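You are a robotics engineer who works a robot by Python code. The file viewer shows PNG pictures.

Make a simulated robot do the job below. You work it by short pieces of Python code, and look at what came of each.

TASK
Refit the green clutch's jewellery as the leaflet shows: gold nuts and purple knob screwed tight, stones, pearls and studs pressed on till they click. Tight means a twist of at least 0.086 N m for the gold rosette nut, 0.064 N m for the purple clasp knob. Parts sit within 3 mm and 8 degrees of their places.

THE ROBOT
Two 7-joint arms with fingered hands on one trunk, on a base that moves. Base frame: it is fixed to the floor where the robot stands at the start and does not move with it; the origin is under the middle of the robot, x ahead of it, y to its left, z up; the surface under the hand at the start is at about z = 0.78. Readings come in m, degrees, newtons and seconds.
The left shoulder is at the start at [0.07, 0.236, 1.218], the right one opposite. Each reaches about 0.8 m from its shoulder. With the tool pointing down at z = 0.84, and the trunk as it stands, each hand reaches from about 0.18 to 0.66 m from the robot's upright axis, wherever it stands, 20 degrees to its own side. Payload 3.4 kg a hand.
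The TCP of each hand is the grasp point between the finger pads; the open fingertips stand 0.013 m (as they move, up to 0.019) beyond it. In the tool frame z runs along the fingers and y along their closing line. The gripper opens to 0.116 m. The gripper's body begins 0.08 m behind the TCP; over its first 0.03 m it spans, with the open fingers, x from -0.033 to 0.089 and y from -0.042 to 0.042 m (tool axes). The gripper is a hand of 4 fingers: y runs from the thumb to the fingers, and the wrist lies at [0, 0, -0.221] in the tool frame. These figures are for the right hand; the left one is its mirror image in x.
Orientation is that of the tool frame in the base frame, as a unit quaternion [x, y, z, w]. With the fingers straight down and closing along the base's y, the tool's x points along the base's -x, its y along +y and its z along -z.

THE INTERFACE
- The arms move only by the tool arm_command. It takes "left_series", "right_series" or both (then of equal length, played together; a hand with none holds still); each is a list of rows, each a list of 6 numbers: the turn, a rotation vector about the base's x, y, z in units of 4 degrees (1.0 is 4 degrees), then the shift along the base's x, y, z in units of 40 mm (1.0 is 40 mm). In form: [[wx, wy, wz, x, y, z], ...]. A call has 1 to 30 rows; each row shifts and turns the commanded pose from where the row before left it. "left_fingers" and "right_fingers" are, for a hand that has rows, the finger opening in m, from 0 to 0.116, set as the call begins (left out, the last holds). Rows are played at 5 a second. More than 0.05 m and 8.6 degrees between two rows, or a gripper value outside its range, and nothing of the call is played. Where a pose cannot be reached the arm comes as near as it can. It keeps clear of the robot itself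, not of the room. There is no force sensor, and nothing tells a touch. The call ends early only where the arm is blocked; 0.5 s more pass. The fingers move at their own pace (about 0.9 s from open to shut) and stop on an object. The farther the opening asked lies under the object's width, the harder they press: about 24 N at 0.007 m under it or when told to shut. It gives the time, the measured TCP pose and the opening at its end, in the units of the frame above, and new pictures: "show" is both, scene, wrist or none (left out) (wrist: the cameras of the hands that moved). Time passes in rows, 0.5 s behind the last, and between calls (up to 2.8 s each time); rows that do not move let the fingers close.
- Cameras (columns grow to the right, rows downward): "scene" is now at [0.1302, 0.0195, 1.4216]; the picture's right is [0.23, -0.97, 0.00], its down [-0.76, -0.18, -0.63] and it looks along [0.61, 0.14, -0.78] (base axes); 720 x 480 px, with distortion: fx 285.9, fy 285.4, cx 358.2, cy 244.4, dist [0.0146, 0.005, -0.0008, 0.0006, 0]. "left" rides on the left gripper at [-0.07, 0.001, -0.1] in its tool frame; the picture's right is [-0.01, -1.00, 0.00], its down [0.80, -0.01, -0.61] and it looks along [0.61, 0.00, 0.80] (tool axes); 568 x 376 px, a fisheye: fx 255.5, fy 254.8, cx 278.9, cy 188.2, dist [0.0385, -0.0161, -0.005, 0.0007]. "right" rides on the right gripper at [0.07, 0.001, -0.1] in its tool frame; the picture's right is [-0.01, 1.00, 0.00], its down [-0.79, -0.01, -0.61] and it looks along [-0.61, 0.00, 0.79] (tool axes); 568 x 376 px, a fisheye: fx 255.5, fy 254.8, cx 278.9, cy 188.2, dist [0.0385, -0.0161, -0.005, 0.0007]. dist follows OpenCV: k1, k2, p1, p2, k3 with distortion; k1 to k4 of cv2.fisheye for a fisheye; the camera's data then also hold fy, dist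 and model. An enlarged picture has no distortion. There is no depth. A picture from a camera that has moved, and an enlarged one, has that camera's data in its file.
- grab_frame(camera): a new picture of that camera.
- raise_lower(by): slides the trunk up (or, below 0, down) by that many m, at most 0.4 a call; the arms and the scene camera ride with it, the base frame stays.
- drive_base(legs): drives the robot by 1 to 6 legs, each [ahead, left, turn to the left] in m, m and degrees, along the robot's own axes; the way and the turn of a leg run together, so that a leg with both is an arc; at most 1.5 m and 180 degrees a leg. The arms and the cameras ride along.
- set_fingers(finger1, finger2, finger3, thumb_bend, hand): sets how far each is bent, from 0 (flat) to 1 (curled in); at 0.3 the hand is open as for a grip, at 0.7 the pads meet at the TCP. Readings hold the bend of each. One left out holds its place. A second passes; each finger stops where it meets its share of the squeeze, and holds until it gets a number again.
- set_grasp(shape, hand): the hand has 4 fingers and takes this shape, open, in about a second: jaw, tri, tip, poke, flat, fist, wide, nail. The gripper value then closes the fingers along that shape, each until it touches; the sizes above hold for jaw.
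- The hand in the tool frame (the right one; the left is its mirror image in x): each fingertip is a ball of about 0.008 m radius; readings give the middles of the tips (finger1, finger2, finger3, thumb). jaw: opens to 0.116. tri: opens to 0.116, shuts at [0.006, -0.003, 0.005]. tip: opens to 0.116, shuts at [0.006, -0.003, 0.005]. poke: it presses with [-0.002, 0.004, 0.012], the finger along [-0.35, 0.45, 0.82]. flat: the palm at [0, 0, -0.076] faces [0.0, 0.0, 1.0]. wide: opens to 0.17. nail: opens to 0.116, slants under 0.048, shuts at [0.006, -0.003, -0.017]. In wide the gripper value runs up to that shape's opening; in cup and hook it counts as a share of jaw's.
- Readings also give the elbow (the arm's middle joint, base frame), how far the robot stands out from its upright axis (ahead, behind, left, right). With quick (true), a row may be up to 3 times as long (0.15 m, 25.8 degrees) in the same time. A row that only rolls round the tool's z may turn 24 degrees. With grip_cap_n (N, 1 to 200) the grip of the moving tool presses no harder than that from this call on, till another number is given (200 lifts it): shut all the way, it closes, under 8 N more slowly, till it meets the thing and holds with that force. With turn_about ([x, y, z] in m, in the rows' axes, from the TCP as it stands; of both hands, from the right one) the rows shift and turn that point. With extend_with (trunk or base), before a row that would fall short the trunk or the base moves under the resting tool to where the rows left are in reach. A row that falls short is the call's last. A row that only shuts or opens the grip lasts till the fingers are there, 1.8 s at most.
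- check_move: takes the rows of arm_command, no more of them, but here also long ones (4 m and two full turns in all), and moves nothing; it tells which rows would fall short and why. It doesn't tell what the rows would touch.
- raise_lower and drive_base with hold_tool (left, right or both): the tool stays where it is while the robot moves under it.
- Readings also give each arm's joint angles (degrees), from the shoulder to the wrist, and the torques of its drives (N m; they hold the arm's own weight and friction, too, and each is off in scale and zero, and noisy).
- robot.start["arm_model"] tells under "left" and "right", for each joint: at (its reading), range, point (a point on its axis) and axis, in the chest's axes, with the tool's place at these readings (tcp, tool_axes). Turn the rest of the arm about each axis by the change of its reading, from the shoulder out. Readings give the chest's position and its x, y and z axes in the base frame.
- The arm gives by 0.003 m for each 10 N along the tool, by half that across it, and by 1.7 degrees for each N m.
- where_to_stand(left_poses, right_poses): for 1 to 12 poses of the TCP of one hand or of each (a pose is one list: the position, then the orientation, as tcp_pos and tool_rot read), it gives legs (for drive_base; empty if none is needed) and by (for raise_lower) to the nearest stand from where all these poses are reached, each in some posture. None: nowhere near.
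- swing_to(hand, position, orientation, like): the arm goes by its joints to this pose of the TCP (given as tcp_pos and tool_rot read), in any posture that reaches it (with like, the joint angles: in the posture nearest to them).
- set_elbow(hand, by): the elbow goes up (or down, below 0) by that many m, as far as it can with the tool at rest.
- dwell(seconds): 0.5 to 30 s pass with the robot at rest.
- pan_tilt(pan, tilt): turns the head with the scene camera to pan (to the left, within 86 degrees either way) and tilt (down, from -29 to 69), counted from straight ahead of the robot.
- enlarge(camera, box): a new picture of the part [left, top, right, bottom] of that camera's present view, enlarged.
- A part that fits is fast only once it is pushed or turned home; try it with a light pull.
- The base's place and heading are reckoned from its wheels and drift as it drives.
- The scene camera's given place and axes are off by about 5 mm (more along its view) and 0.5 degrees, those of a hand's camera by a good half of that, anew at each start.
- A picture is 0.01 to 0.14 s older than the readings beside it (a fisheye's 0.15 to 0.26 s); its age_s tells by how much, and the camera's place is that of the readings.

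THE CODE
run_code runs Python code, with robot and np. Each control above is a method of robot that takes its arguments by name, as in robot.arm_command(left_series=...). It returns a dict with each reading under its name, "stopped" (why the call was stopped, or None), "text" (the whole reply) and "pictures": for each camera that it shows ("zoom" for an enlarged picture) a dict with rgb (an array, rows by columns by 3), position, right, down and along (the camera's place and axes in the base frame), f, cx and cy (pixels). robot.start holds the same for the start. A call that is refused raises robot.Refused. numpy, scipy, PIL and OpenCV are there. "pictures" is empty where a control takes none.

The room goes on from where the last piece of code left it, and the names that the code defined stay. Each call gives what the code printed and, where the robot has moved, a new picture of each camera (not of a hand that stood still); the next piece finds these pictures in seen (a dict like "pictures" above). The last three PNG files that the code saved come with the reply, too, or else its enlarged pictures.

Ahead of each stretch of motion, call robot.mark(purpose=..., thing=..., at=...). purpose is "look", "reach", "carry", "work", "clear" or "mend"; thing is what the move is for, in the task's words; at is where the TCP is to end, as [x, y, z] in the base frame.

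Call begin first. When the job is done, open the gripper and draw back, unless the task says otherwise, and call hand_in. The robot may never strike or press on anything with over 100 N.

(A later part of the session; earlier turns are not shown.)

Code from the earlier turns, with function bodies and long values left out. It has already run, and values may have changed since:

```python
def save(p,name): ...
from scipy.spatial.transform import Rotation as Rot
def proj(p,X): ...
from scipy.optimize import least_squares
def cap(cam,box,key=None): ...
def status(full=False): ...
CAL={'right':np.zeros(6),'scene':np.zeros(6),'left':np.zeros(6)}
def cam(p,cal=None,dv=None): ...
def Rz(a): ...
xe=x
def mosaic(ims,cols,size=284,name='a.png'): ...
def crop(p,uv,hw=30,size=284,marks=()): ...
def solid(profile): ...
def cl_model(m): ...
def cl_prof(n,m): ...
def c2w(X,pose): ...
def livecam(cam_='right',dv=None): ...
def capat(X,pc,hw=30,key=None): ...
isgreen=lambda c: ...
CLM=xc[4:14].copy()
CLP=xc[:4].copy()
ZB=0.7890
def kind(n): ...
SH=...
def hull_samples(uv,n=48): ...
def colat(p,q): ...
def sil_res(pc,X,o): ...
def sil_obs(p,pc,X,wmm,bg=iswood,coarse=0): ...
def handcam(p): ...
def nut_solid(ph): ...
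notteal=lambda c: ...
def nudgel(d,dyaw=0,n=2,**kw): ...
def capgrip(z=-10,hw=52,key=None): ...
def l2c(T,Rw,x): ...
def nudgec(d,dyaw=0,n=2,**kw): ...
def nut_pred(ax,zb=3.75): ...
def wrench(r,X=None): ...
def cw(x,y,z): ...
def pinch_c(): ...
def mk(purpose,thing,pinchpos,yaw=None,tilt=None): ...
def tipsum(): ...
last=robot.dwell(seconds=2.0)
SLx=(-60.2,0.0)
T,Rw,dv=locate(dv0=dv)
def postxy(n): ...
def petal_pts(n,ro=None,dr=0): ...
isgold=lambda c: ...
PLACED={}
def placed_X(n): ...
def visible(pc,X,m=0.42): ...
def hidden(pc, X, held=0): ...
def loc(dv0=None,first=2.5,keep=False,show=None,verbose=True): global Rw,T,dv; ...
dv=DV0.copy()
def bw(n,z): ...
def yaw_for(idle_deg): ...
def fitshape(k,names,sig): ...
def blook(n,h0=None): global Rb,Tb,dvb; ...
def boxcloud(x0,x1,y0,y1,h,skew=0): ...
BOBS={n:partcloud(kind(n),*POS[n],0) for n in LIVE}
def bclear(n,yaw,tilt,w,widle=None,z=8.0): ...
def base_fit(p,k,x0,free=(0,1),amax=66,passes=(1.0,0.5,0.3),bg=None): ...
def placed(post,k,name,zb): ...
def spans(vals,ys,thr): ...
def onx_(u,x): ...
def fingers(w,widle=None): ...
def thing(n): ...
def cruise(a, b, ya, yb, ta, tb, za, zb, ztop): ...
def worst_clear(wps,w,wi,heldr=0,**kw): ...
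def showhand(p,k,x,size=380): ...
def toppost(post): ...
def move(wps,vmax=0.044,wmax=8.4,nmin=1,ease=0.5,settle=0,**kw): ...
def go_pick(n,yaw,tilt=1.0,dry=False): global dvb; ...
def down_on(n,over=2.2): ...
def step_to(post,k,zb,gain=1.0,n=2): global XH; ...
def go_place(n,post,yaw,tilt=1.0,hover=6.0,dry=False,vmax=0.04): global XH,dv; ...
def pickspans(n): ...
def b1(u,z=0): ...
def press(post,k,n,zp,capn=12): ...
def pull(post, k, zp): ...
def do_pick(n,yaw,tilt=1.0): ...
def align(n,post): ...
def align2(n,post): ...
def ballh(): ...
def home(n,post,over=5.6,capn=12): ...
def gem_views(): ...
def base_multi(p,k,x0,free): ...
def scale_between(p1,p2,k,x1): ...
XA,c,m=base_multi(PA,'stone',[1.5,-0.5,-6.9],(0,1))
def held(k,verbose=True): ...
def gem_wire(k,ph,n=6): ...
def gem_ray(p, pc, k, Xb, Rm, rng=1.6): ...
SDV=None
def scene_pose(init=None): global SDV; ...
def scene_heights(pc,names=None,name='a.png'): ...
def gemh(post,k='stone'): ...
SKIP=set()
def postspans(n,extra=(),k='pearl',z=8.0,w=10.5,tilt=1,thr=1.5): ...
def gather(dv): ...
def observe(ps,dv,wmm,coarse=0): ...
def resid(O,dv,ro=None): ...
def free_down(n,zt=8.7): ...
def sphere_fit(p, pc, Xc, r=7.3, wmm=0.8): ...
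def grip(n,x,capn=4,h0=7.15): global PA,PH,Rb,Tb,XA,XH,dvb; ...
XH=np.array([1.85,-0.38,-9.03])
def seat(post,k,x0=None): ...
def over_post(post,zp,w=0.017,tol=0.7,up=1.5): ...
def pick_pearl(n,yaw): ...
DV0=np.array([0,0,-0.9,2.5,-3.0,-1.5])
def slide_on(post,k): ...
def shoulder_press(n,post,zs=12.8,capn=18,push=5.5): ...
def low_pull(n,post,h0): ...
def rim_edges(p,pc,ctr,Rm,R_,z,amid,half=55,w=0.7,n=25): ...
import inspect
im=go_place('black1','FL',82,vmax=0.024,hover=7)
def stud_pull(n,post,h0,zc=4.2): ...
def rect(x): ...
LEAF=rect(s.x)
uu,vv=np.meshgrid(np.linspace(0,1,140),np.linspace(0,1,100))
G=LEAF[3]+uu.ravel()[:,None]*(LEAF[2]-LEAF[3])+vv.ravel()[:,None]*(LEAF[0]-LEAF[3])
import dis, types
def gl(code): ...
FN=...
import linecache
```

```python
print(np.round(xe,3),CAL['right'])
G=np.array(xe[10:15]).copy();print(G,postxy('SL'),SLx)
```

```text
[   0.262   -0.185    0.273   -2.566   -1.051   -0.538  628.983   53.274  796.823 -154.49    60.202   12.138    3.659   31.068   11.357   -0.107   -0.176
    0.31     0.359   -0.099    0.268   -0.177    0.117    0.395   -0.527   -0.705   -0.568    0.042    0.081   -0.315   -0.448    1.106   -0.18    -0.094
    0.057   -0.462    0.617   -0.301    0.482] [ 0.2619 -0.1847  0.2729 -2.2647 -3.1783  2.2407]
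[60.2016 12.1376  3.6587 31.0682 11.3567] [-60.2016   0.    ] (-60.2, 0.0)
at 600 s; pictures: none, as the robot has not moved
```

```python
go_place('black2','NL',140,vmax=0.026,hover=7,dry=True)
im=go_place('black2','NL',140,vmax=0.026,hover=7)
mosaic([im],1,480); status()
```

```text
(31, [38.0, 43.0, 50.0, 58.0, 68.0, 75.0, 83.0, 91.0, 88.0, 80.0, 76.0, 66.0, 62.0, 60.0, 62.0, 64.0, 55.0, 48.0, 36.0, 32.0, 20.0, 21.0, 17.0, 19.0, 15.0, 18.0, 18.0, 24.0, 31.0, 21.0, 15.0, 1.0], 'ik 0.00', 'j7', array([-85.,  38.]))
(31, [38.0, 43.0, 50.0, 58.0, 68.0, 75.0, 83.0, 91.0, 88.0, 80.0, 76.0, 66.0, 62.0, 60.0, 62.0, 64.0, 55.0, 48.0, 36.0, 32.0, 20.0, 21.0, 17.0, 19.0, 15.0, 18.0, 18.0, 24.0, 31.0, 21.0, 15.0, 1.0], 'ik 0.00', 'j7', array([-85.,  38.]))
  t 608.2 op 5.6 gap1 9.3 (mid 0.2) z1 -18.5 -17.7 | gap2 -4.5 z2 -18.0 -17.8
Traceback (most recent call last):
  File "code273", line 3, in <module>
    im=go_place('black2','NL',140,vmax=0.026,hover=7)
  File "code188", line 38, in go_place
    loc(dv0=DV0);p,x,c,m=held(k)
    ~~~^^^^^^^^^
  File "code159", line 79, in loc
    sd=np.sqrt(np.diag(np.linalg.inv(s.jac.T@s.jac)));T,Rw=tool_from(cam(O[0]['p'],None,dv))
                                                                         ~^^^
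IndexError: list index out of range
at 608 s; pictures: scene, right, 3405_zoom.png, 3406_zoom.png, 3407_zoom.png
```

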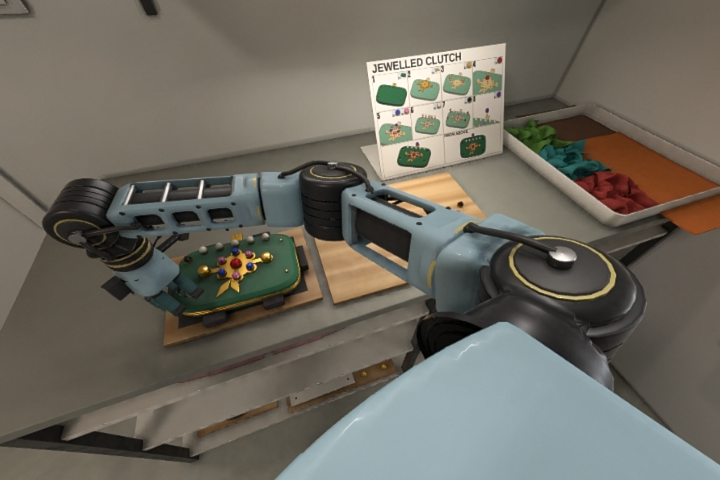

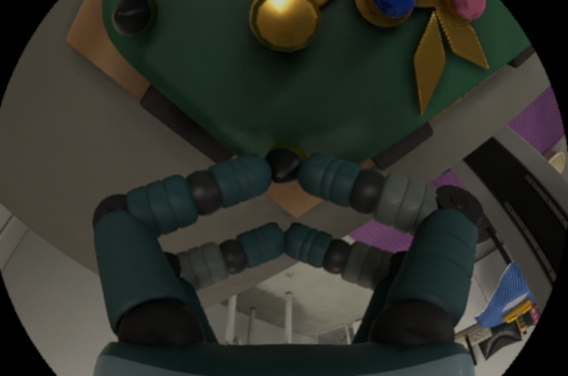

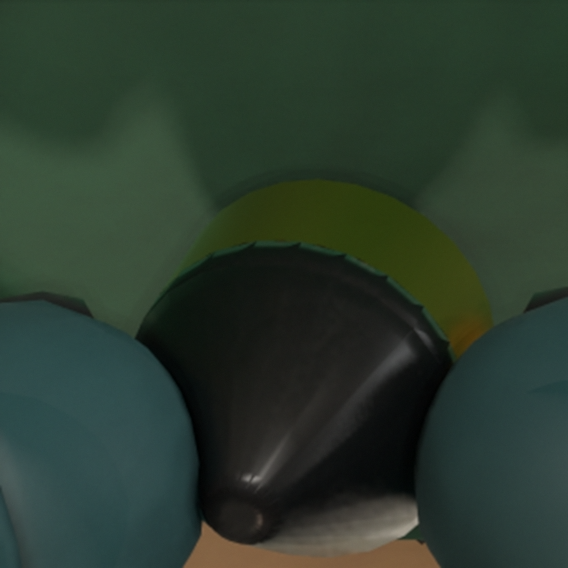

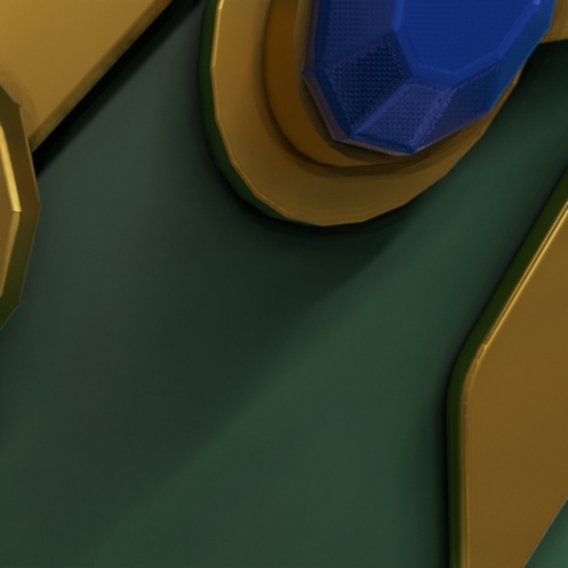

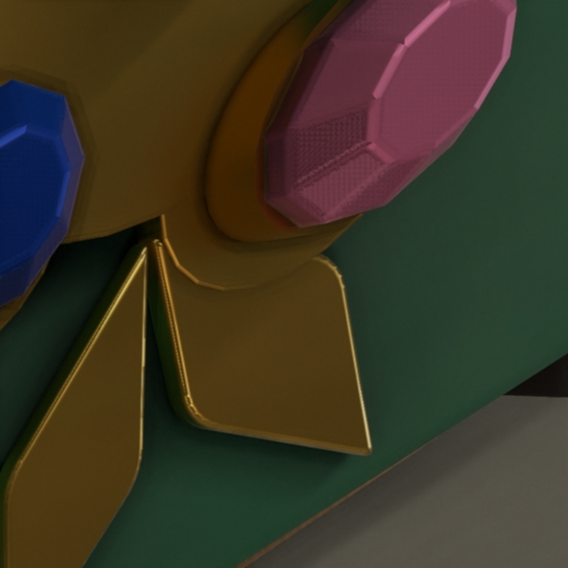

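```python
status(); print(wrench(last))
pg=capgrip(hw=62); save(pg,'a.png')
pcs=cam(livecam('scene'),None,SDV); pz=capat(cw(*postxy('NL'),10),pcs,hw=22); save(pz,'b.png')
```

```text
t 608.2 stop None tcp [0.54   0.5682 0.8361] yaw 140.0 err mm [3.1 3.  5.3] deg [-0.04  0.23 -0.13] open 0.0056
  q [75.4, 9.6, -77.0, 69.7, -106.3, 93.8, 38.3] tau [14.89, -0.18, 5.69, 1.96, 0.07, 0.07, 0.01]
[-0.3022 -0.4389  0.6209 -0.0675]
at 608 s; pictures: a.png, b.png
```

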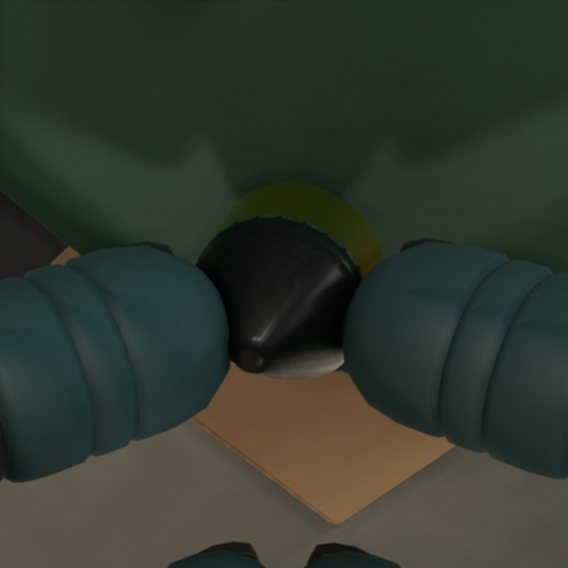

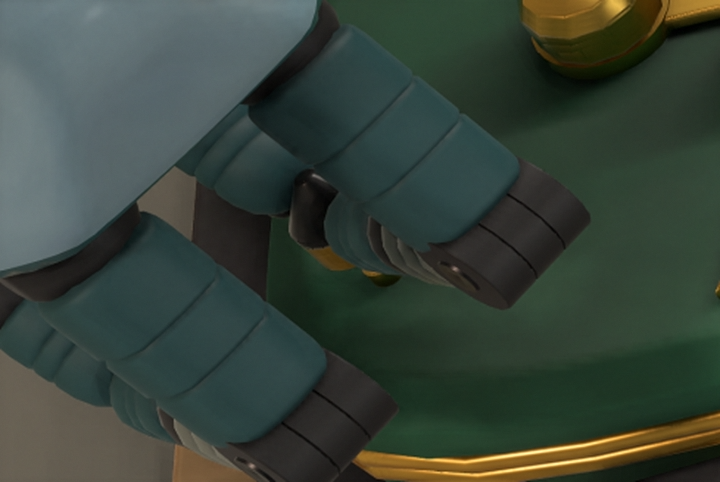

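```python
dv_=np.array(DV0,float); pc_w=livecam(dv=dv_)
ims=[]
for nme,X_ in [('FL',cw(*postxy('FL'),7)),('SL',cw(*postxy('SL'),10)),('R210',cw(*postxy('R210'),4)),('R270',cw(*postxy('R270'),4))]:
    pp_=capat(X_,pc_w,hw=45); qq=cam(pp_,None,dv_)
    if nme=='FL': uv=hull_samples(proj(qq,placed_X('FL')),30)[0]
    elif nme=='SL': uv=proj(qq,np.array([cw(*postxy('SL'),z_) for z_ in (3.8,10,15,20)]))
    else: uv=proj(qq,petal_pts(nme))
    ims.append(crop(pp_,np.array([284,284]),284,380,marks=uv))
mosaic(ims,4,380)
```

```text
at 608 s; pictures: a.png
```

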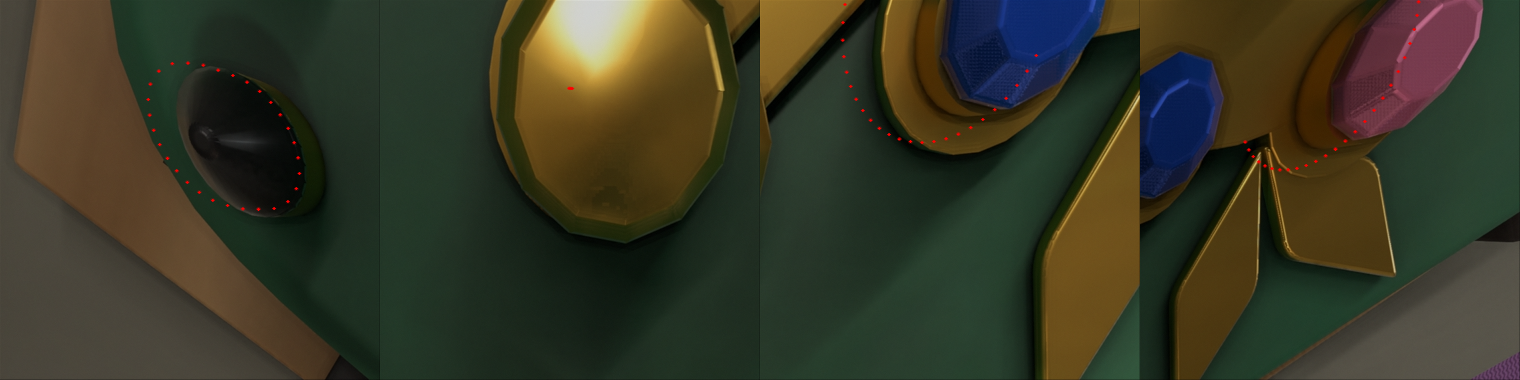

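```python
_gather_old=gather; _observe_old=observe; _resid_old=resid
NUTPH={'SL':None,'SR':None}
def lm_X(n):
    if n in NUTPH:
        S_=solid([(10.83,0),(10.83,8.35),(8.75,12.0)]) if NUTPH[n] is None else nut_solid(NUTPH[n])
        return c2w(S_+np.r_[postxy(n),3.9]*1e-3,CLP)
    return placed_X(n)
def gather(dv):
    L_=_gather_old(dv);pc=livecam(dv=dv)
    for n in [m for m in PLACED if PLACED[m][0]=='black']+['SL','SR']:
        if n in SKIP:continue
        X=cw(*postxy(n),8)
        if visible(pc,X,0.5) and not hidden(pc,X):L_.append(('lm',n,capat(X,pc,hw=int(np.clip((0.021 if n[0]=='S' else 0.017)/np.linalg.norm(X-pc['position'])*265,24,70)))))
    return L_
def observe(ps,dv,wmm,coarse=0):
    O=_observe_old([g for g in ps if g[0]!='lm'],dv,wmm)
    for t,n,p in ps:
        if t!='lm':continue
        o=sil_obs(p,cam(p,None,dv),lm_X(n),wmm,bg=isgreen);o.update(t='lm',p=p,n=n)
        if o['w'].sum()>=10:O.append(o)
    return O
def resid(O,dv,ro=None):
    a=[o for o in O if o['t']!='lm'];r=np.concatenate([(0.25 if o['n'][0]=='S' else 0.4)*sil_res(cam(o['p'],None,dv),lm_X(o['n']),o) for o in O if o['t']=='lm']+[np.zeros(0)])
    return np.r_[_resid_old(a,dv,ro) if a else [],np.sign(r)*np.sqrt(np.log1p(r*r))]
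def showloc(O,name='b.png'):
    ims=[]
    for o in O:
        pc=cam(o['p'],None,dv)
        if o['t']=='gem':continue
        if o['t']=='petal':uv=proj(pc,petal_pts(o['n']))[o['w']>0]
        elif o['t']=='post':uv=hull_samples(proj(pc,c2w(cl_model(CLM)[o['n']]*1e-3+solid(cl_prof(o['n'],CLM)),CLP)),16)[0]
        else:uv=hull_samples(proj(pc,lm_X(o['n'])))[0][o['w']>0]
        ims.append(crop(o['p'],(uv.min(0)+uv.max(0))/2,np.ptp(uv,axis=0).max()*.7+10,300,marks=uv))
    mosaic(ims,min(5,len(ims)),300,name)
d0_=np.array(DV0,float);d0_[3:]+=Rz(140+180)@np.array([0,-3.0,0]);print(d0_)
for sg_ in(1,-1):
    d0_=np.array(DV0,float);d0_[3:]+=Rz(140+180)@np.array([0,3.0*sg_,0])
    qq=cam(pp_,None,d0_);print(sg_,proj(qq,petal_pts('R270'))[13],proj(cam(pp_,None,np.array(DV0,float)),petal_pts('R270'))[13])
```

```text
[ 0.      0.     -0.9     0.5716 -5.2981 -1.5   ]
1 [334.7998 209.7237] [307.1564 210.8209]
-1 [279.5505 211.9167] [307.1564 210.8209]
at 608 s; pictures: none, as the robot has not moved
```

```python
d0_=np.array(DV0,float);d0_[3:]+=Rz(140+180)@np.array([0.5,3.0,0])
O_=loc(dv0=d0_); showloc(O_)
print('post in hand',nut_pred(postxy('NL'),5.2))
pg=capgrip(hw=45,z=-12); save(pg,'a.png'); ph_=handcam(pg); print(ph_['position'],ph_['f'])
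```

```text
loc R210:22 FL:46 SL:28 dv [ 0.37 -0.03 -0.76  5.89 -0.77 -2.41] sd [0.08 0.07 0.57] cost 14 | pinch [-95.71 -38.55  19.8 ] true-cmd [10.   2.1  2.9]
post in hand [ -3.1439  -3.339  -14.6116]
[0.0534 0.0013 0.0784] 1559.3
at 608 s; pictures: b.png, a.png
```

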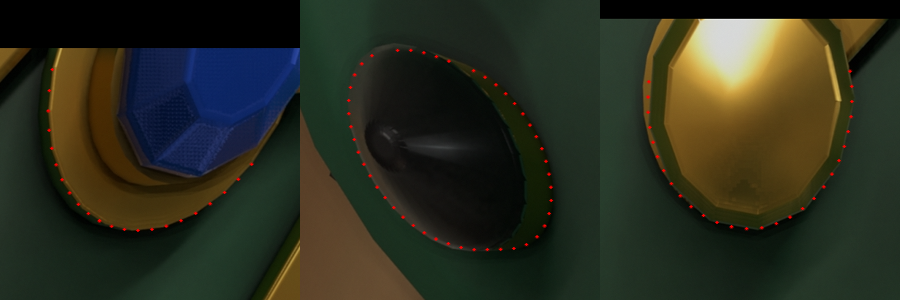

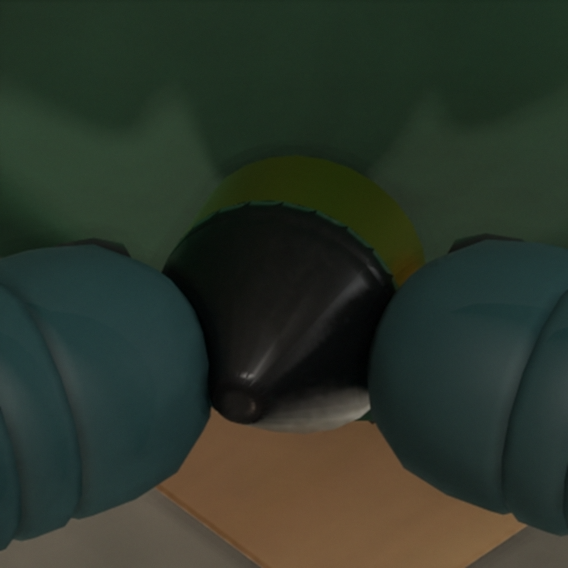

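```python
def ringd(ph,R_,z_,M_,t_,pts):
    a=np.radians(np.arange(0,360,1.0));uv=proj(ph,(np.c_[R_*np.cos(a),R_*np.sin(a),0*a+z_]@M_.T+t_)*1e-3)
    c=uv.mean(0);d=np.linalg.norm(pts[:,None]-uv[None],axis=2);i=d.argmin(1);tn=np.roll(uv,-1,0)[i]-np.roll(uv,1,0)[i];nn=np.c_[tn[:,1],-tn[:,0]];nn/=np.linalg.norm(nn,axis=1)[:,None]
    return ((pts-uv[i])*nn).sum(1),uv
def stud_pose(p,tip,base,col,band,x0):
    ph=handcam(p)
    def f(x,ret=False):
        M_=Rot.from_rotvec([x[3],x[4],0],degrees=True).as_matrix();t_=x[:3]
        r1,u1=ringd(ph,7.9,0,M_,t_,np.array(base,float));r2,u2=ringd(ph,7.6,6.1,M_,t_,np.array(col,float));r3,u3=ringd(ph,7.5,8.6,M_,t_,np.array(band,float));u4=proj(ph,(M_@[0,0,15.9]+t_)*1e-3)
        if ret:return np.r_[u1[::12],u2[::12],u3[::12],u4]
        return np.r_[r1/1.5,r2/2,r3/3,(u4[0]-tip)/2]
    s_=least_squares(f,x0,diff_step=1e-4);print('pose',s_.x.round(2),'sd',np.sqrt(np.diag(np.linalg.inv(s_.jac.T@s_.jac))).round(2),'cost %.1f'%s_.cost)
    return s_.x,crop(p,np.array([284,284]),200,500,marks=f(s_.x,True))
xs_,im=stud_pose(pg,(238,406),[(200,216),(225,181),(262,160),(297,155),(335,162),(372,183),(405,218),(424,255)],[(165,270),(195,224),(232,207),(275,202),(318,211),(350,228),(378,251),(394,285)],[(262,425),(300,433),(340,428),(368,415)],[0.5,1.5,-10,15,1])
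mosaic([im,crop(pg,np.array([284,284]),200,500)],2,500); print(l2c(T,Rw,xs_[:3]),postxy('NL')); tipsum()
```

```text
pose [  0.01  -1.56  -8.89 -15.91   2.32] sd [0.21 0.06 0.42 0.46 0.59] cost 23.6
[-94.5844 -39.6005  10.9124] [-95.3788 -43.155 ]
  t 608.2 op 5.6 gap1 9.3 (mid 0.2) z1 -18.5 -17.7 | gap2 -4.5 z2 -18.0 -17.8
at 608 s; pictures: a.png
```

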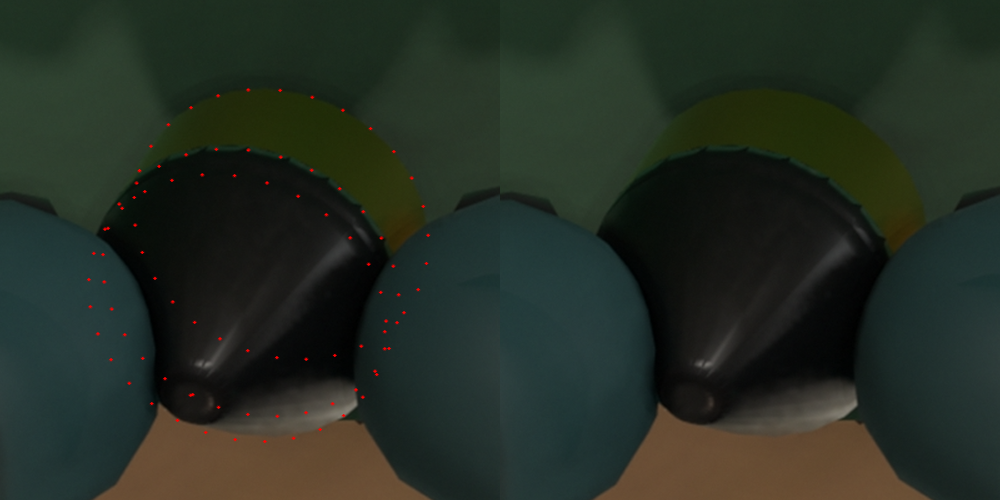

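```python
def stud_auto(x0,k='black',sx=0.3,sty=1.5):
    p=capgrip(hw=45,z=-12);ph=handcam(p);x=np.array(x0,float);a=np.radians(np.linspace(-62,62,26));kk=p['f']/np.linalg.norm(ph['position'])*1e-3
    def rings(x):
        M_=Rot.from_rotvec([x[3],x[4],0],degrees=True).as_matrix()
        return [proj(ph,(np.c_[R_*np.cos(a),R_*np.sin(a),0*a+z_]@M_.T+x[:3])*1e-3) for R_,z_ in((SH[k][0],0),(7.6,6.1))],M_
    for w in(1.3,0.8,0.5,0.3):
        ob=[]
        for j,uv in enumerate(rings(x)[0]):
            t=np.gradient(uv,axis=0);nn=np.c_[t[:,1],-t[:,0]];nn/=np.linalg.norm(nn,axis=1)[:,None];nn*=-np.sign(nn[13,1])
            s_=np.arange(-w*kk-3,w*kk+3,0.5);c=colat(p,(uv[:,None]+nn[:,None]*s_[None,:,None]).reshape(-1,2)).reshape(len(uv),len(s_),3)
            gd=(c[...,0]+c[...,1])/2-c[...,2];gd=gd/(c.sum(2)/3+15);g=(gd[:,:-8]-gd[:,8:])*(1 if j==0 else -1);i=g.argmax(1);e=uv+nn*s_[4:-4][i][:,None]
            wt=(g.max(1)>0.15)*(i>0)*(i<g.shape[1]-1)*notteal(colat(p,e+nn*6))*notteal(colat(p,e-nn*6));ob.append((e,nn,wt*1.0))
        def f(y):
            r=np.concatenate([((uv-e)*nn).sum(1)*wt/1.5 for uv,(e,nn,wt) in zip(rings(y)[0],ob)]);return np.r_[np.sign(r)*np.sqrt(np.log1p(r*r)),(y[0]-x0[0])/sx,(y[4]-x0[4])/sty]
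        s=least_squares(f,x);x=s.x
    r_,M_=rings(x);b=l2c(T,Rw,x[:3]);print('  stud',x.round(2),'n',[int(o[2].sum()) for o in ob],'cost %.0f'%s.cost,'base',b.round(2))
    return x,crop(p,np.array([284,284]),200,400,marks=np.r_[r_[0],r_[1],proj(ph,(M_@[0,0,15.9]+x[:3])*1e-3)])
xs_,i0=stud_auto(xs_)
def sstep(post,zb,gain=0.85,n=3):
    global xs_
    d=np.r_[postxy(post),zb]-l2c(T,Rw,xs_[:3]);p0=pinch_c();nudgec([d[0]*gain,d[1]*gain,d[2]],n=n,settle=1);O=loc(first=1.8);tipsum();xs_,im=stud_auto(xs_)
    print('  asked',d.round(2),'went',(pinch_c()-p0).round(2),'miss',(l2c(T,Rw,xs_[:3])[:2]-postxy(post)).round(2),'F',wrench(last)[:3].round(1));return im
mosaic([i0],1,400)
```

```text
stud [  0.03  -1.49  -8.64 -15.92   4.25] n [26, 22] cost 5 base [-94.62 -39.55  11.16]
at 608 s; pictures: a.png
```

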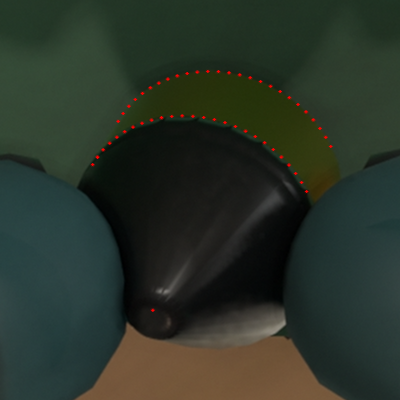

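```python
mk('mend',thing('black2'),cw(*postxy('NL'),9))
xs_[4]=2.3
im=sstep('NL',7.6,gain=0.9,n=4); mosaic([im],1,400)
```

```text
loc R210:22 FL:46 SL:27 dv [ 0.36 -0.02 -0.65  6.51 -2.31 -2.27] sd [0.08 0.07 0.59] cost 15 | pinch [-96.86 -42.85  16.  ] true-cmd [9.  2.6 2.6]
  t 609.2 op 5.6 gap1 9.3 (mid 0.2) z1 -18.5 -17.7 | gap2 -4.5 z2 -18.0 -17.8
  stud [  0.12  -1.46  -8.51 -15.74   4.28] n [25, 23] cost 3 base [-95.73 -43.77   7.49]
  asked [-0.76 -3.61 -3.56] went [-1.15 -4.3  -3.8 ] miss [-0.35 -0.61] F [-0.2  0.1 -1. ]
at 609 s; pictures: scene, right, a.png
```

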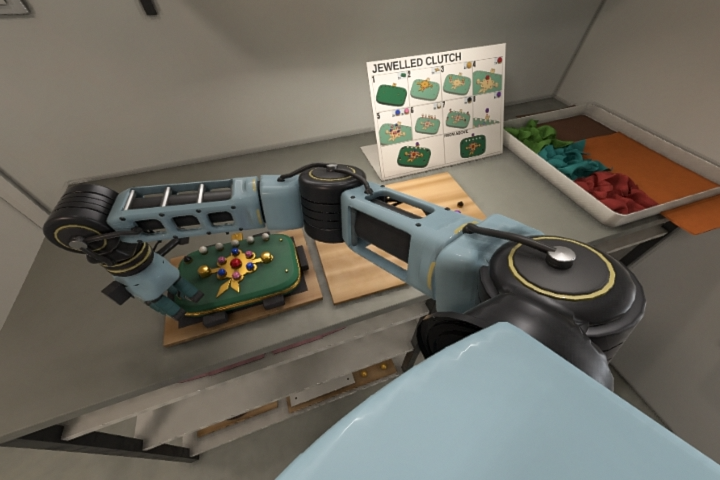

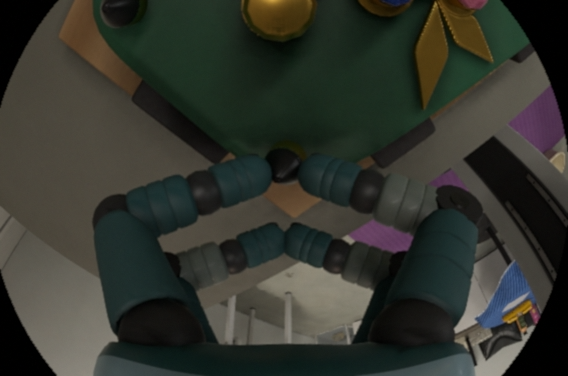

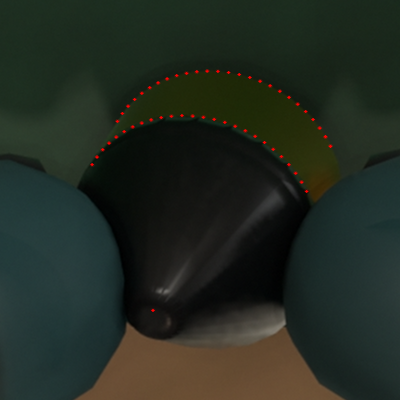

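```python
im=sstep('NL',3.6,gain=0.7,n=4)
pcs=cam(livecam('scene'),None,SDV); pz=capat(cw(*postxy('NL'),6),pcs,hw=12)
mosaic([im,crop(pz,np.array([360,240]),240,400)],2,400)
```

```text
loc R210:21 FL:47 SL:26 dv [ 0.21 -0.03 -0.7   5.46 -1.5  -1.5 ] sd [0.08 0.08 0.6 ] cost 13 | pinch [-96.32 -43.67  12.65] true-cmd [7.7 2.3 3.2]
  t 610.3 op 5.2 gap1 8.3 (mid -0.2) z1 -18.0 -17.7 | gap2 -4.5 z2 -18.0 -17.8
  stud [  0.79  -0.45 -12.44  -3.87  -1.81] n [26, 26] cost 25 base [-95.49 -43.41   0.21]
  asked [ 0.35  0.61 -3.89] went [ 0.54 -0.82 -3.35] miss [-0.12 -0.26] F [ 0.4  0.5 -2.4]
at 610 s; pictures: scene, a.png
```

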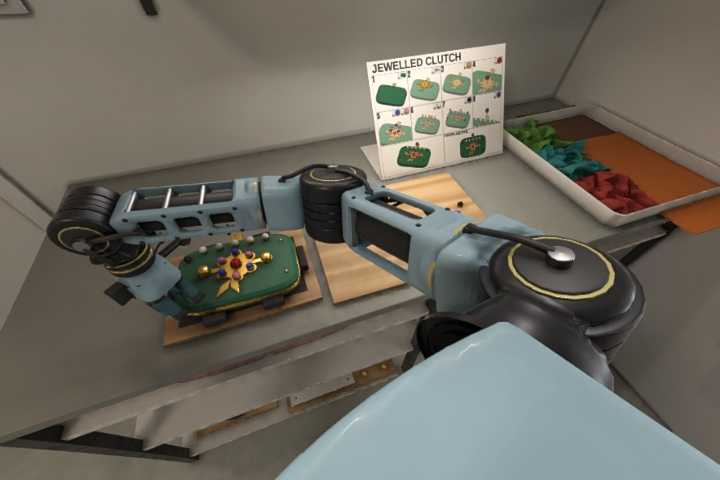

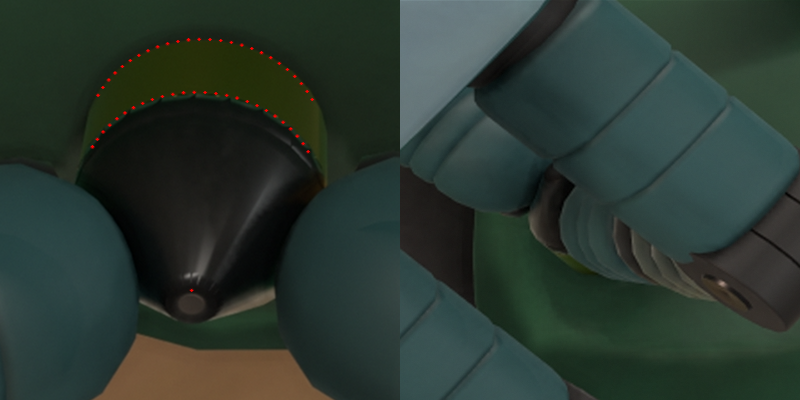

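```python
mk('work',thing('black2'),cw(*postxy('NL'),12))
x_=nut_pred(postxy('NL'),0);print(x_); h0,i0=seat('NL','black')
nudgel([x_[0]*0.6,0,-5.0],n=4,settle=1,right_fingers=0.0,grip_cap_n=18);tipsum();print('  F',wrench(last)[:3].round(1));loc(first=1.8);h1,i1=seat('NL','black')
mosaic([i0,i1],2,380)
```

```text
[  1.0558  -0.3671 -12.6459]
  seat: base height 0.96 side miss 0.13 cost 8 n 30 
  t 611.5 op 4.5 gap1 6.1 (mid 0.2) z1 -19.7 -18.6 | gap2 -4.2 z2 -16.8 -17.8
  F [ 0.6  0.8 -7.4]
loc R210:21 FL:47 SL:28 dv [ 0.22  0.07 -0.69  6.5  -1.6  -2.36] sd [0.09 0.08 0.59] cost 13 | pinch [-95.64 -43.07  10.89] true-cmd [7.8 2.  6.4]
  seat: base height -0.40 side miss -0.05 cost 4 n 30
at 612 s; pictures: scene, a.png
```

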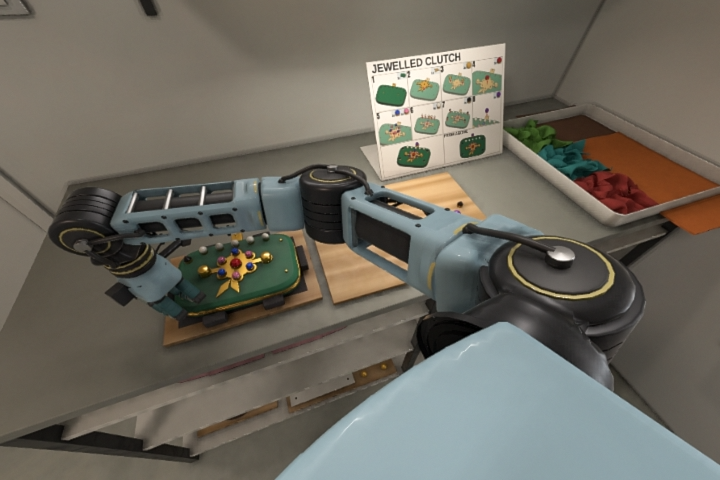

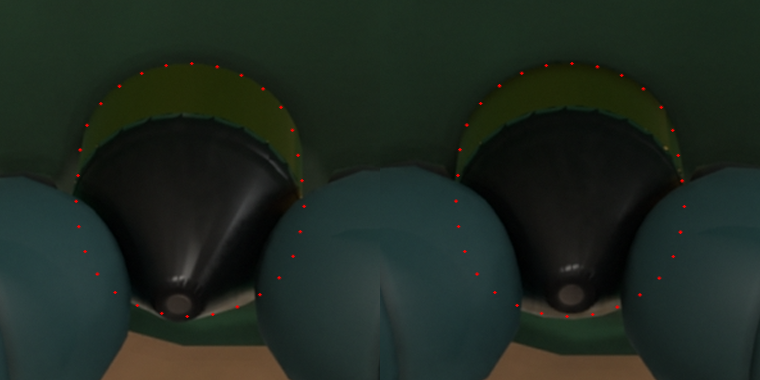

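```python
h1,h2,ims=stud_pull('black2','NL',h0,zc=4.4); mosaic(ims,2,380); print(pinch_c())
```

```text
loc R210:22 FL:46 SL:28 dv [ 0.25  0.01 -0.63  6.25 -2.21 -2.65] sd [0.1  0.09 0.58] cost 10 | pinch [-95.4  -42.28   7.64] true-cmd [8.7 1.9 3.2]
  seat: base height -0.57 side miss -0.19 cost 3 n 30 
  F [ 0.1 -0.4 -1.1]
  t 614.6 op 7.7 gap1 14.2 (mid 1.0) z1 -17.4 -17.7 | gap2 -3.2 z2 -17.4 -16.7
  tips at 8.2
loc R210:21 FL:46 SL:27 dv [ 0.23 -0.1  -0.7   6.06 -2.05 -1.9 ] sd [0.08 0.08 0.59] cost 12 | pinch [-96.5  -43.41  12.84] true-cmd [7.5 3.  1.9]
  t 615.8 op 4.4 gap1 6.3 (mid 0.3) z1 -19.2 -18.8 | gap2 -3.6 z2 -17.9 -17.8
  seat: base height -0.77 side miss -0.06 cost 4 n 30 
  loose 0.96 pressed -0.57 pulled -0.77 F [ 0.1 -0.   0.9]
[-96.4978 -43.412   12.8448]
at 616 s; pictures: scene, a.png
```

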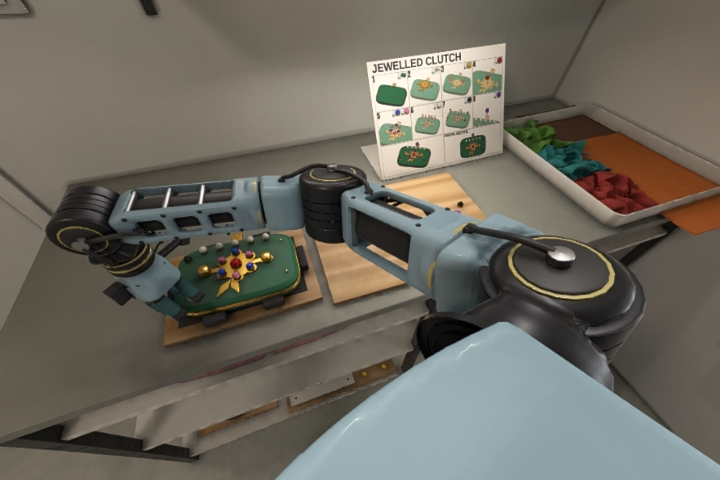

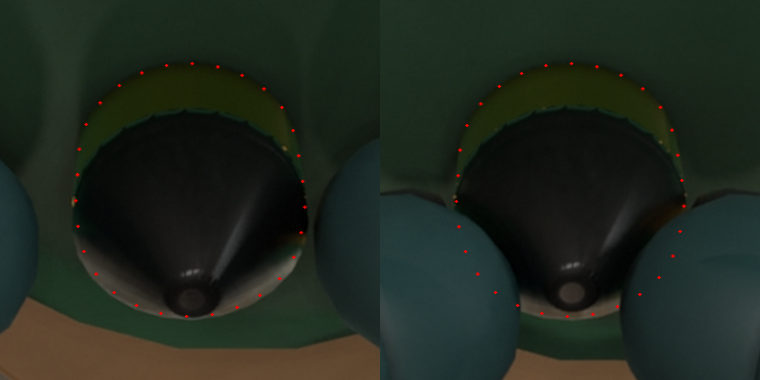

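```python
placed('NL','black','black2',-0.3)
def loc_multi(d0=None):
    global dv,T,Rw
    d0=np.array(DV0 if d0 is None else d0,float);ps=gather(d0);best=None
    for ox,oy in[(0,0),(3,0),(-3,0),(0,3),(0,-3),(3,3),(-3,3),(3,-3),(-3,-3)]:
        d=d0+[0,0,0,ox,oy,0]
        try:
            for wmm in(2.5,1.2,0.6):
                O=observe([g for g in ps if g[0]!='gem'],d,wmm)
                if not O:raise ValueError
                s=least_squares(lambda x:np.r_[resid(O,x),(x-DV0)/np.array([.5,.5,1.2,2.5,2.5,1.5])],d);d=s.x
        except ValueError:continue
        sc=sum(o['w'].sum() for o in O)-2.5*s.cost
        if best is None or sc>best[0]:best=(sc,d.copy())
    return loc(dv0=best[1],first=1.5)
src=inspect.getsource(go_place).replace("loc(dv0=DV0)","loc_multi()").replace("    if dry:return\n","    if dry:return\n    assert len(plan(wps,vmax=vmax)[0])<=28\n");exec(src)
def do_pick(n,yaw,tilt=1.0):
    go_pick(n,yaw,tilt);assert not last['stopped']
    x,h,ims=down_on(n,over=3.0)
    if abs(x[0])>1.3 or abs(x[1])>2.6 or h>7.6:
        assert h<10.5,'too high'
        nudgel([x[0]*1.1 if abs(x[0])>0.8 else 0,x[1]*0.5,-1.2 if h>7.6 else 0],n=1,settle=1);x,im,h=blook(n);print('  F',wrench(last)[:3].round(1))
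    assert abs(x[0])<1.8 and h<9.1
    h,c=grip(n,x);ims.append(showhand(PA,kind(n),XA));mosaic(ims,3,380)
    assert h<8.3 and abs(XA[0])<2.3 and c<25
    return ims
go_pick('black4',200,dry=True)
ims=do_pick('black4',200); status()
```

```text
(22, [-1.0, 9.0, 14.0, 21.0, 33.0, 31.0, 26.0, 28.0, 34.0, 31.0, 38.0, 52.0, 72.0, 104.0, 135.0, 103.0, 78.0, 63.0, 52.0, 38.0, 29.0, 20.0, 7.0], 'ik 0.00', 'j7', array([ 38., -90.]))
(22, [-1.0, 9.0, 14.0, 21.0, 33.0, 31.0, 26.0, 28.0, 34.0, 31.0, 38.0, 52.0, 72.0, 104.0, 135.0, 103.0, 78.0, 63.0, 52.0, 38.0, 29.0, 20.0, 7.0], 'ik 0.00', 'j7', array([ 38., -90.]))
board ['black4'] dv [-0.01  0.04  0.21  0.3  -2.28 -2.07] height 22.9 +-0.4 pinch-cmd [1.2 1.7 2.4]
fit black [  1.53   1.5  -22.7   -0.    -0.05  -0.06] n 48 cost 9.3
  F [-0.1  0.8 -3.3]
  t 622.8 op 24.0 gap1 22.7 (mid 0.5) z1 -18.2 -17.7 | gap2 23.4 z2 -18.2 -18.0
board ['black4'] dv [ 0.02 -0.    0.2   1.36 -2.2  -1.73] height 7.2 +-0.3 pinch-cmd [2.4 4.  4.4]
fit black [-2.04 -2.03 -7.09  0.    0.05  0.14] n 42 cost 9.9
board ['black4'] dv [ 0.01  0.05  0.26  0.57  0.03 -2.77] height 8.0 +-0.4 pinch-cmd [3.6 5.8 5.2]
fit black [-1.39 -2.33 -7.48 -0.    0.01  0.07] n 43 cost 12.8
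  F [-2.3  0.1 -3.4]
  t 625.3 op 9.1 gap1 11.7 (mid -0.0) z1 -18.2 -18.6 | gap2 -1.8 z2 -18.8 -18.6
no landmarks
  on board [ 0.37 -0.49 -7.15] cost 3 30
t 625.3 stop None tcp [ 0.5202 -0.0631  0.7813] yaw 200.0 err mm [1.4 3.1 6.2] deg [-0.17  0.02  0.15] open 0.0091
  q [62.0, 127.1, -96.8, 119.4, -89.3, 57.4, -88.5] tau [-0.7, 3.86, 4.48, -0.25, 0.13, 0.04, 0.02]
at 625 s; pictures: scene, right, a.png
```

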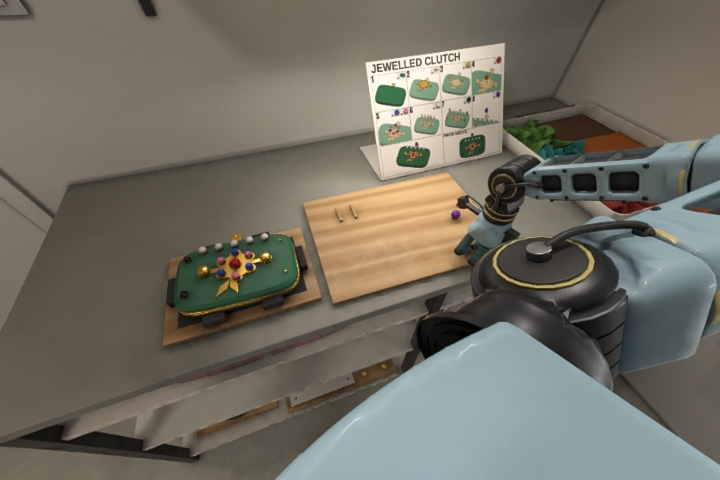

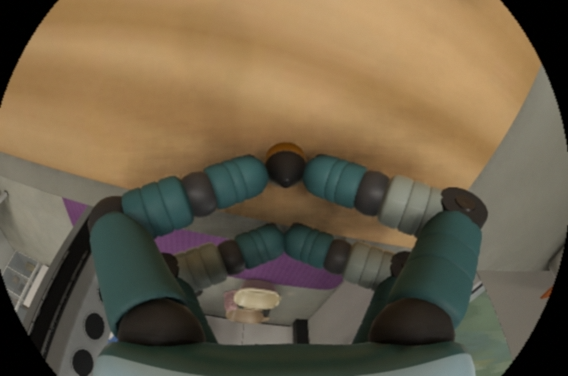

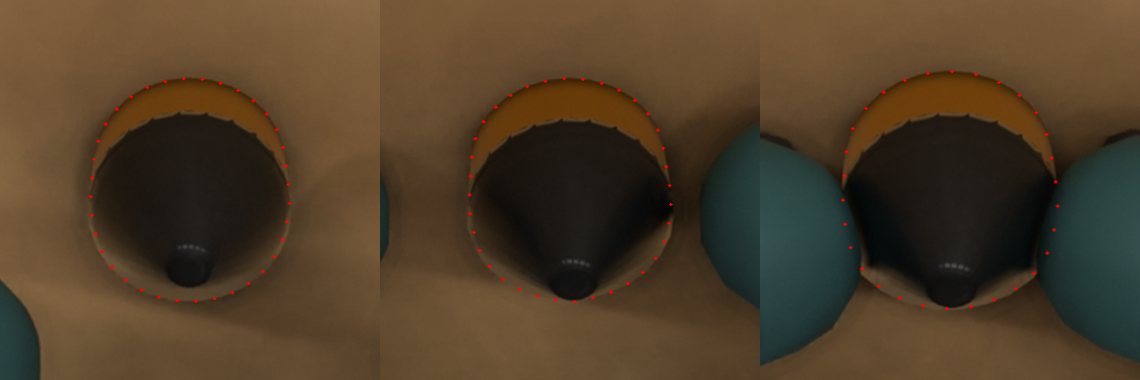

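```python
OFC=np.array([-.006,-0.002,-.003])
go_place('black4','NR',232,vmax=0.022,hover=7,dry=True)
im=go_place('black4','NR',232,vmax=0.022,hover=7)
mosaic([im],1,480); status()
```

```text
(25, [76.0, 77.0, 79.0, 82.0, 81.0, 79.0, 79.0, 82.0, 90.0, 101.0, 116.0, 134.0, 153.0, 148.0, 127.0, 107.0, 89.0, 75.0, 64.0, 55.0, 44.0, 37.0, 29.0, 20.0, 13.0, 1.0], 'ik 0.00', 'j7', array([-89., -52.]))
(25, [76.0, 77.0, 79.0, 82.0, 81.0, 79.0, 79.0, 82.0, 90.0, 101.0, 116.0, 134.0, 153.0, 148.0, 127.0, 107.0, 89.0, 75.0, 64.0, 55.0, 44.0, 37.0, 29.0, 20.0, 13.0, 1.0], 'ik 0.00', 'j7', array([-89., -52.]))
  t 631.1 op 8.3 gap1 11.7 (mid -0.0) z1 -18.2 -18.6 | gap2 -2.3 z2 -17.8 -18.2
loc FR:24 SR:33 dv [ 0.14  0.14 -0.56  3.03 -1.61 -1.84] sd [0.18 0.36 0.77] cost 4 | pinch [ 93.02 -46.44  20.08] true-cmd [3.3 4.3 3.2]
  in hand [ 0.37 -0.36 -9.39] cost 2 n 30 gem shift [-2, -13, 0.81]
  base [ 92.98 -45.99  10.69] miss [-2.4  -2.84]
t 631.1 stop None tcp [0.542  0.3511 0.8373] yaw 232.0 err mm [0.1 4.5 6.5] deg [-0.38  0.22  0.21] open 0.0083
  q [66.9, 54.3, -73.1, 116.8, -102.1, 94.9, -51.6] tau [10.54, 2.13, 5.86, 1.56, -0.02, -0.08, -0.1]
at 631 s; pictures: scene, right, a.png
```

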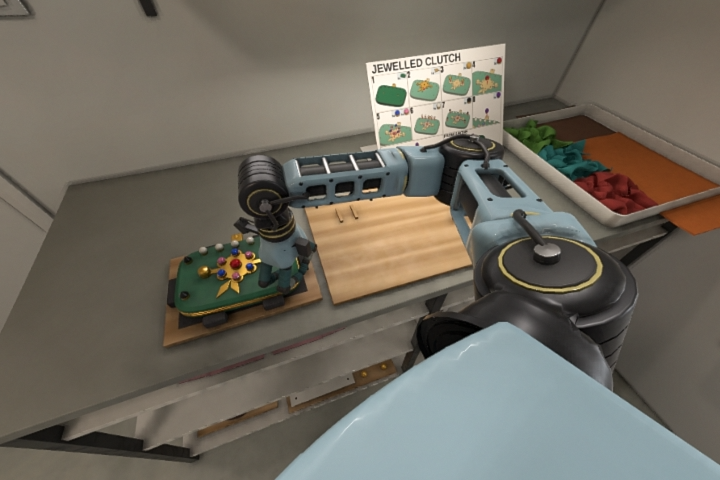

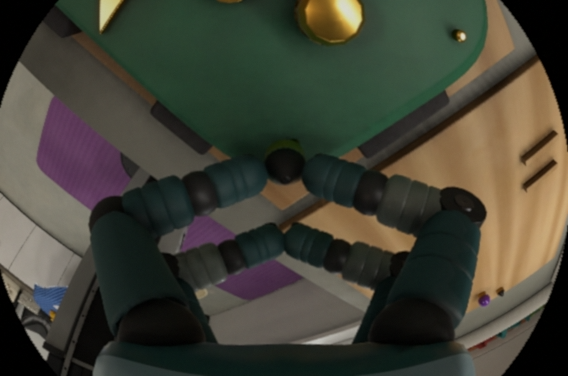

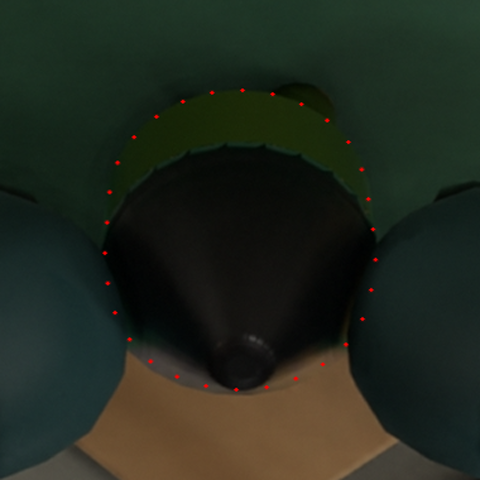

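```python
pg=capgrip(hw=62); ph_=handcam(pg); pa_=handcam(PA)
def widthfit(p,x0):
    ph=handcam(p);x=np.array(x0,float);a=np.radians(np.linspace(-80,80,60));kk=p['f']/np.linalg.norm(ph['position'])*1e-3;C=np.c_[7.9*np.cos(a),7.9*np.sin(a),0*a]
    for w in(0.6,0.4,0.3):
        uv=proj(ph,(C+x)*1e-3);t=np.gradient(uv,axis=0);nn=np.c_[t[:,1],-t[:,0]];nn/=np.linalg.norm(nn,axis=1)[:,None];nn*=-np.sign(nn[30,1])
        s_=np.arange(-w*kk-2,w*kk+2,0.25);c=colat(p,(uv[:,None]+nn[:,None]*s_[None,:,None]).reshape(-1,2)).reshape(len(uv),len(s_),3)
        gd=c[...,2]/(c.sum(2)+10);g=gd[:,8:]-gd[:,:-8];i=g.argmax(1);e=uv+nn*s_[4:-4][i][:,None];wt=(i>0)*(i<g.shape[1]-1)*notteal(colat(p,e+nn*6))
        def f(y):
            r=((proj(ph,(C+y)*1e-3)-e)*nn).sum(1)*wt/0.4;return np.sign(r)*np.sqrt(np.log1p(r*r))
        s=least_squares(f,x);x=s.x
    print(x.round(2),np.sqrt(np.diag(np.linalg.inv(s.jac.T@s.jac))).round(2),wt.sum(),round(s.cost,1));return x
widthfit(PA,XA);widthfit(pg,XH)
xs_,im=stud_auto(np.r_[XH,0,0],sx=3,sty=5)
qq=cam(pg,None,dv);uvp=proj(qq,c2w(cl_model(CLM)['NR']*1e-3+solid(cl_prof('NR',CLM)),CLP))
mosaic([crop(PA,np.array([284,300]),150,500),crop(pg,np.array([284,300]),150,500,marks=hull_samples(uvp,24)[0])],2,500)
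```

```text
[ 1.19 -0.44 -5.5 ] [0.1  0.01 0.21] 60 13.3
[ 0.66 -0.33 -8.88] [0.1  0.01 0.22] 57 33.0
  stud [ 2.87 -0.31 -3.78 -0.65  5.07] n [21, 25] cost 5 base [ 91.   -44.41  16.29]
at 631 s; pictures: a.png
```

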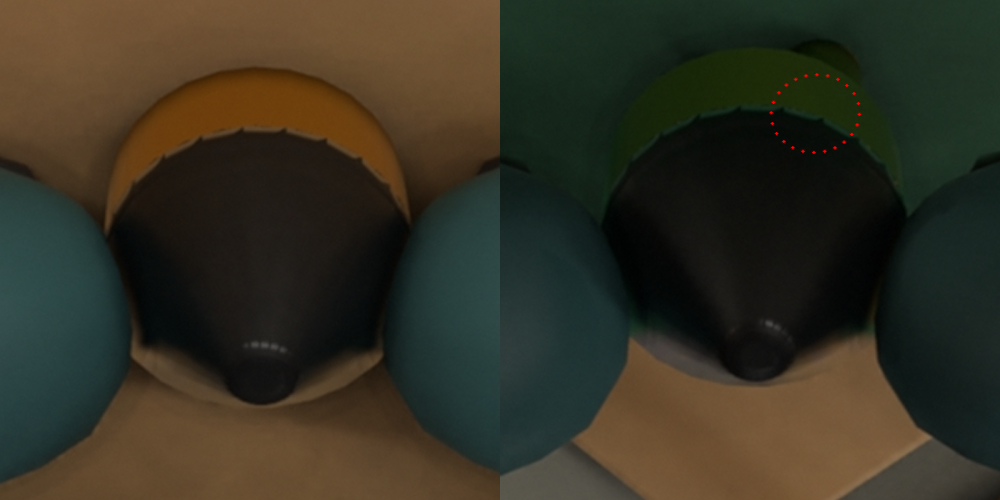

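```python
print(scale_between(PA,pg,'black',XA))
ph_=handcam(pg);v_=ph_['position']*1000-(XA+[0,0,8]);D_=np.linalg.norm(v_);v_/=D_;print(v_,D_)
for xx in(0.4,0.9,1.4,1.9):
    print(xx,base_multi(pg,'black',[xx,-0.35,-8],(1,2)))
```

```text
[(0.742, 0.995, array([-13,  -2])), (0.739, 1.005, array([-13,  -2])), (0.738, 1.0, array([-13,  -2]))]
[0.5643 0.0186 0.8254] 93.92147973030397
0.4 (array([ 0.4   , -0.351 , -9.3123]), np.float64(2.565751440876292), 30)
0.9 (array([ 0.9   , -0.31  , -8.3133]), np.float64(1.8512951728096558), 30)
1.4 (array([ 1.4   , -0.3062, -7.3063]), np.float64(2.93683972823303), 30)
1.9 (array([ 1.9   , -0.3318, -6.3231]), np.float64(5.759002999332964), 30)
at 631 s; pictures: none, as the robot has not moved
```

```python
XH=np.array([1.15,-0.31,-7.8]);PH=pg
print(cl_prof('NR',CLM),CLM)
pz=cap('right',[275,125,315,165]);qq=cam(pz,None,dv)
r_=cl_prof('NR',CLM)[0][0]
uvp=proj(qq,c2w(cl_model(CLM)['NR']*1e-3+solid([(r_,0),(r_,5.2)]),CLP))
im=crop(pz,uvp.mean(0),120,500,marks=hull_samples(uvp,30)[0]); im=np.clip(im*2.2,0,255).astype(np.uint8)
mosaic([im],1,500); print(l2c(T,Rw,XH)[:2]-postxy('NR'))
```

```text
[(np.float64(2.564638873819876), np.float64(3.666696529374798)), (np.float64(1.3), np.float64(5.166696529374798))] [57.1745 32.0946 95.3788 43.1371 43.155   2.5646  3.6667  1.3     2.4545 11.7043]
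[-3.0392 -2.3656]
at 631 s; pictures: a.png
```

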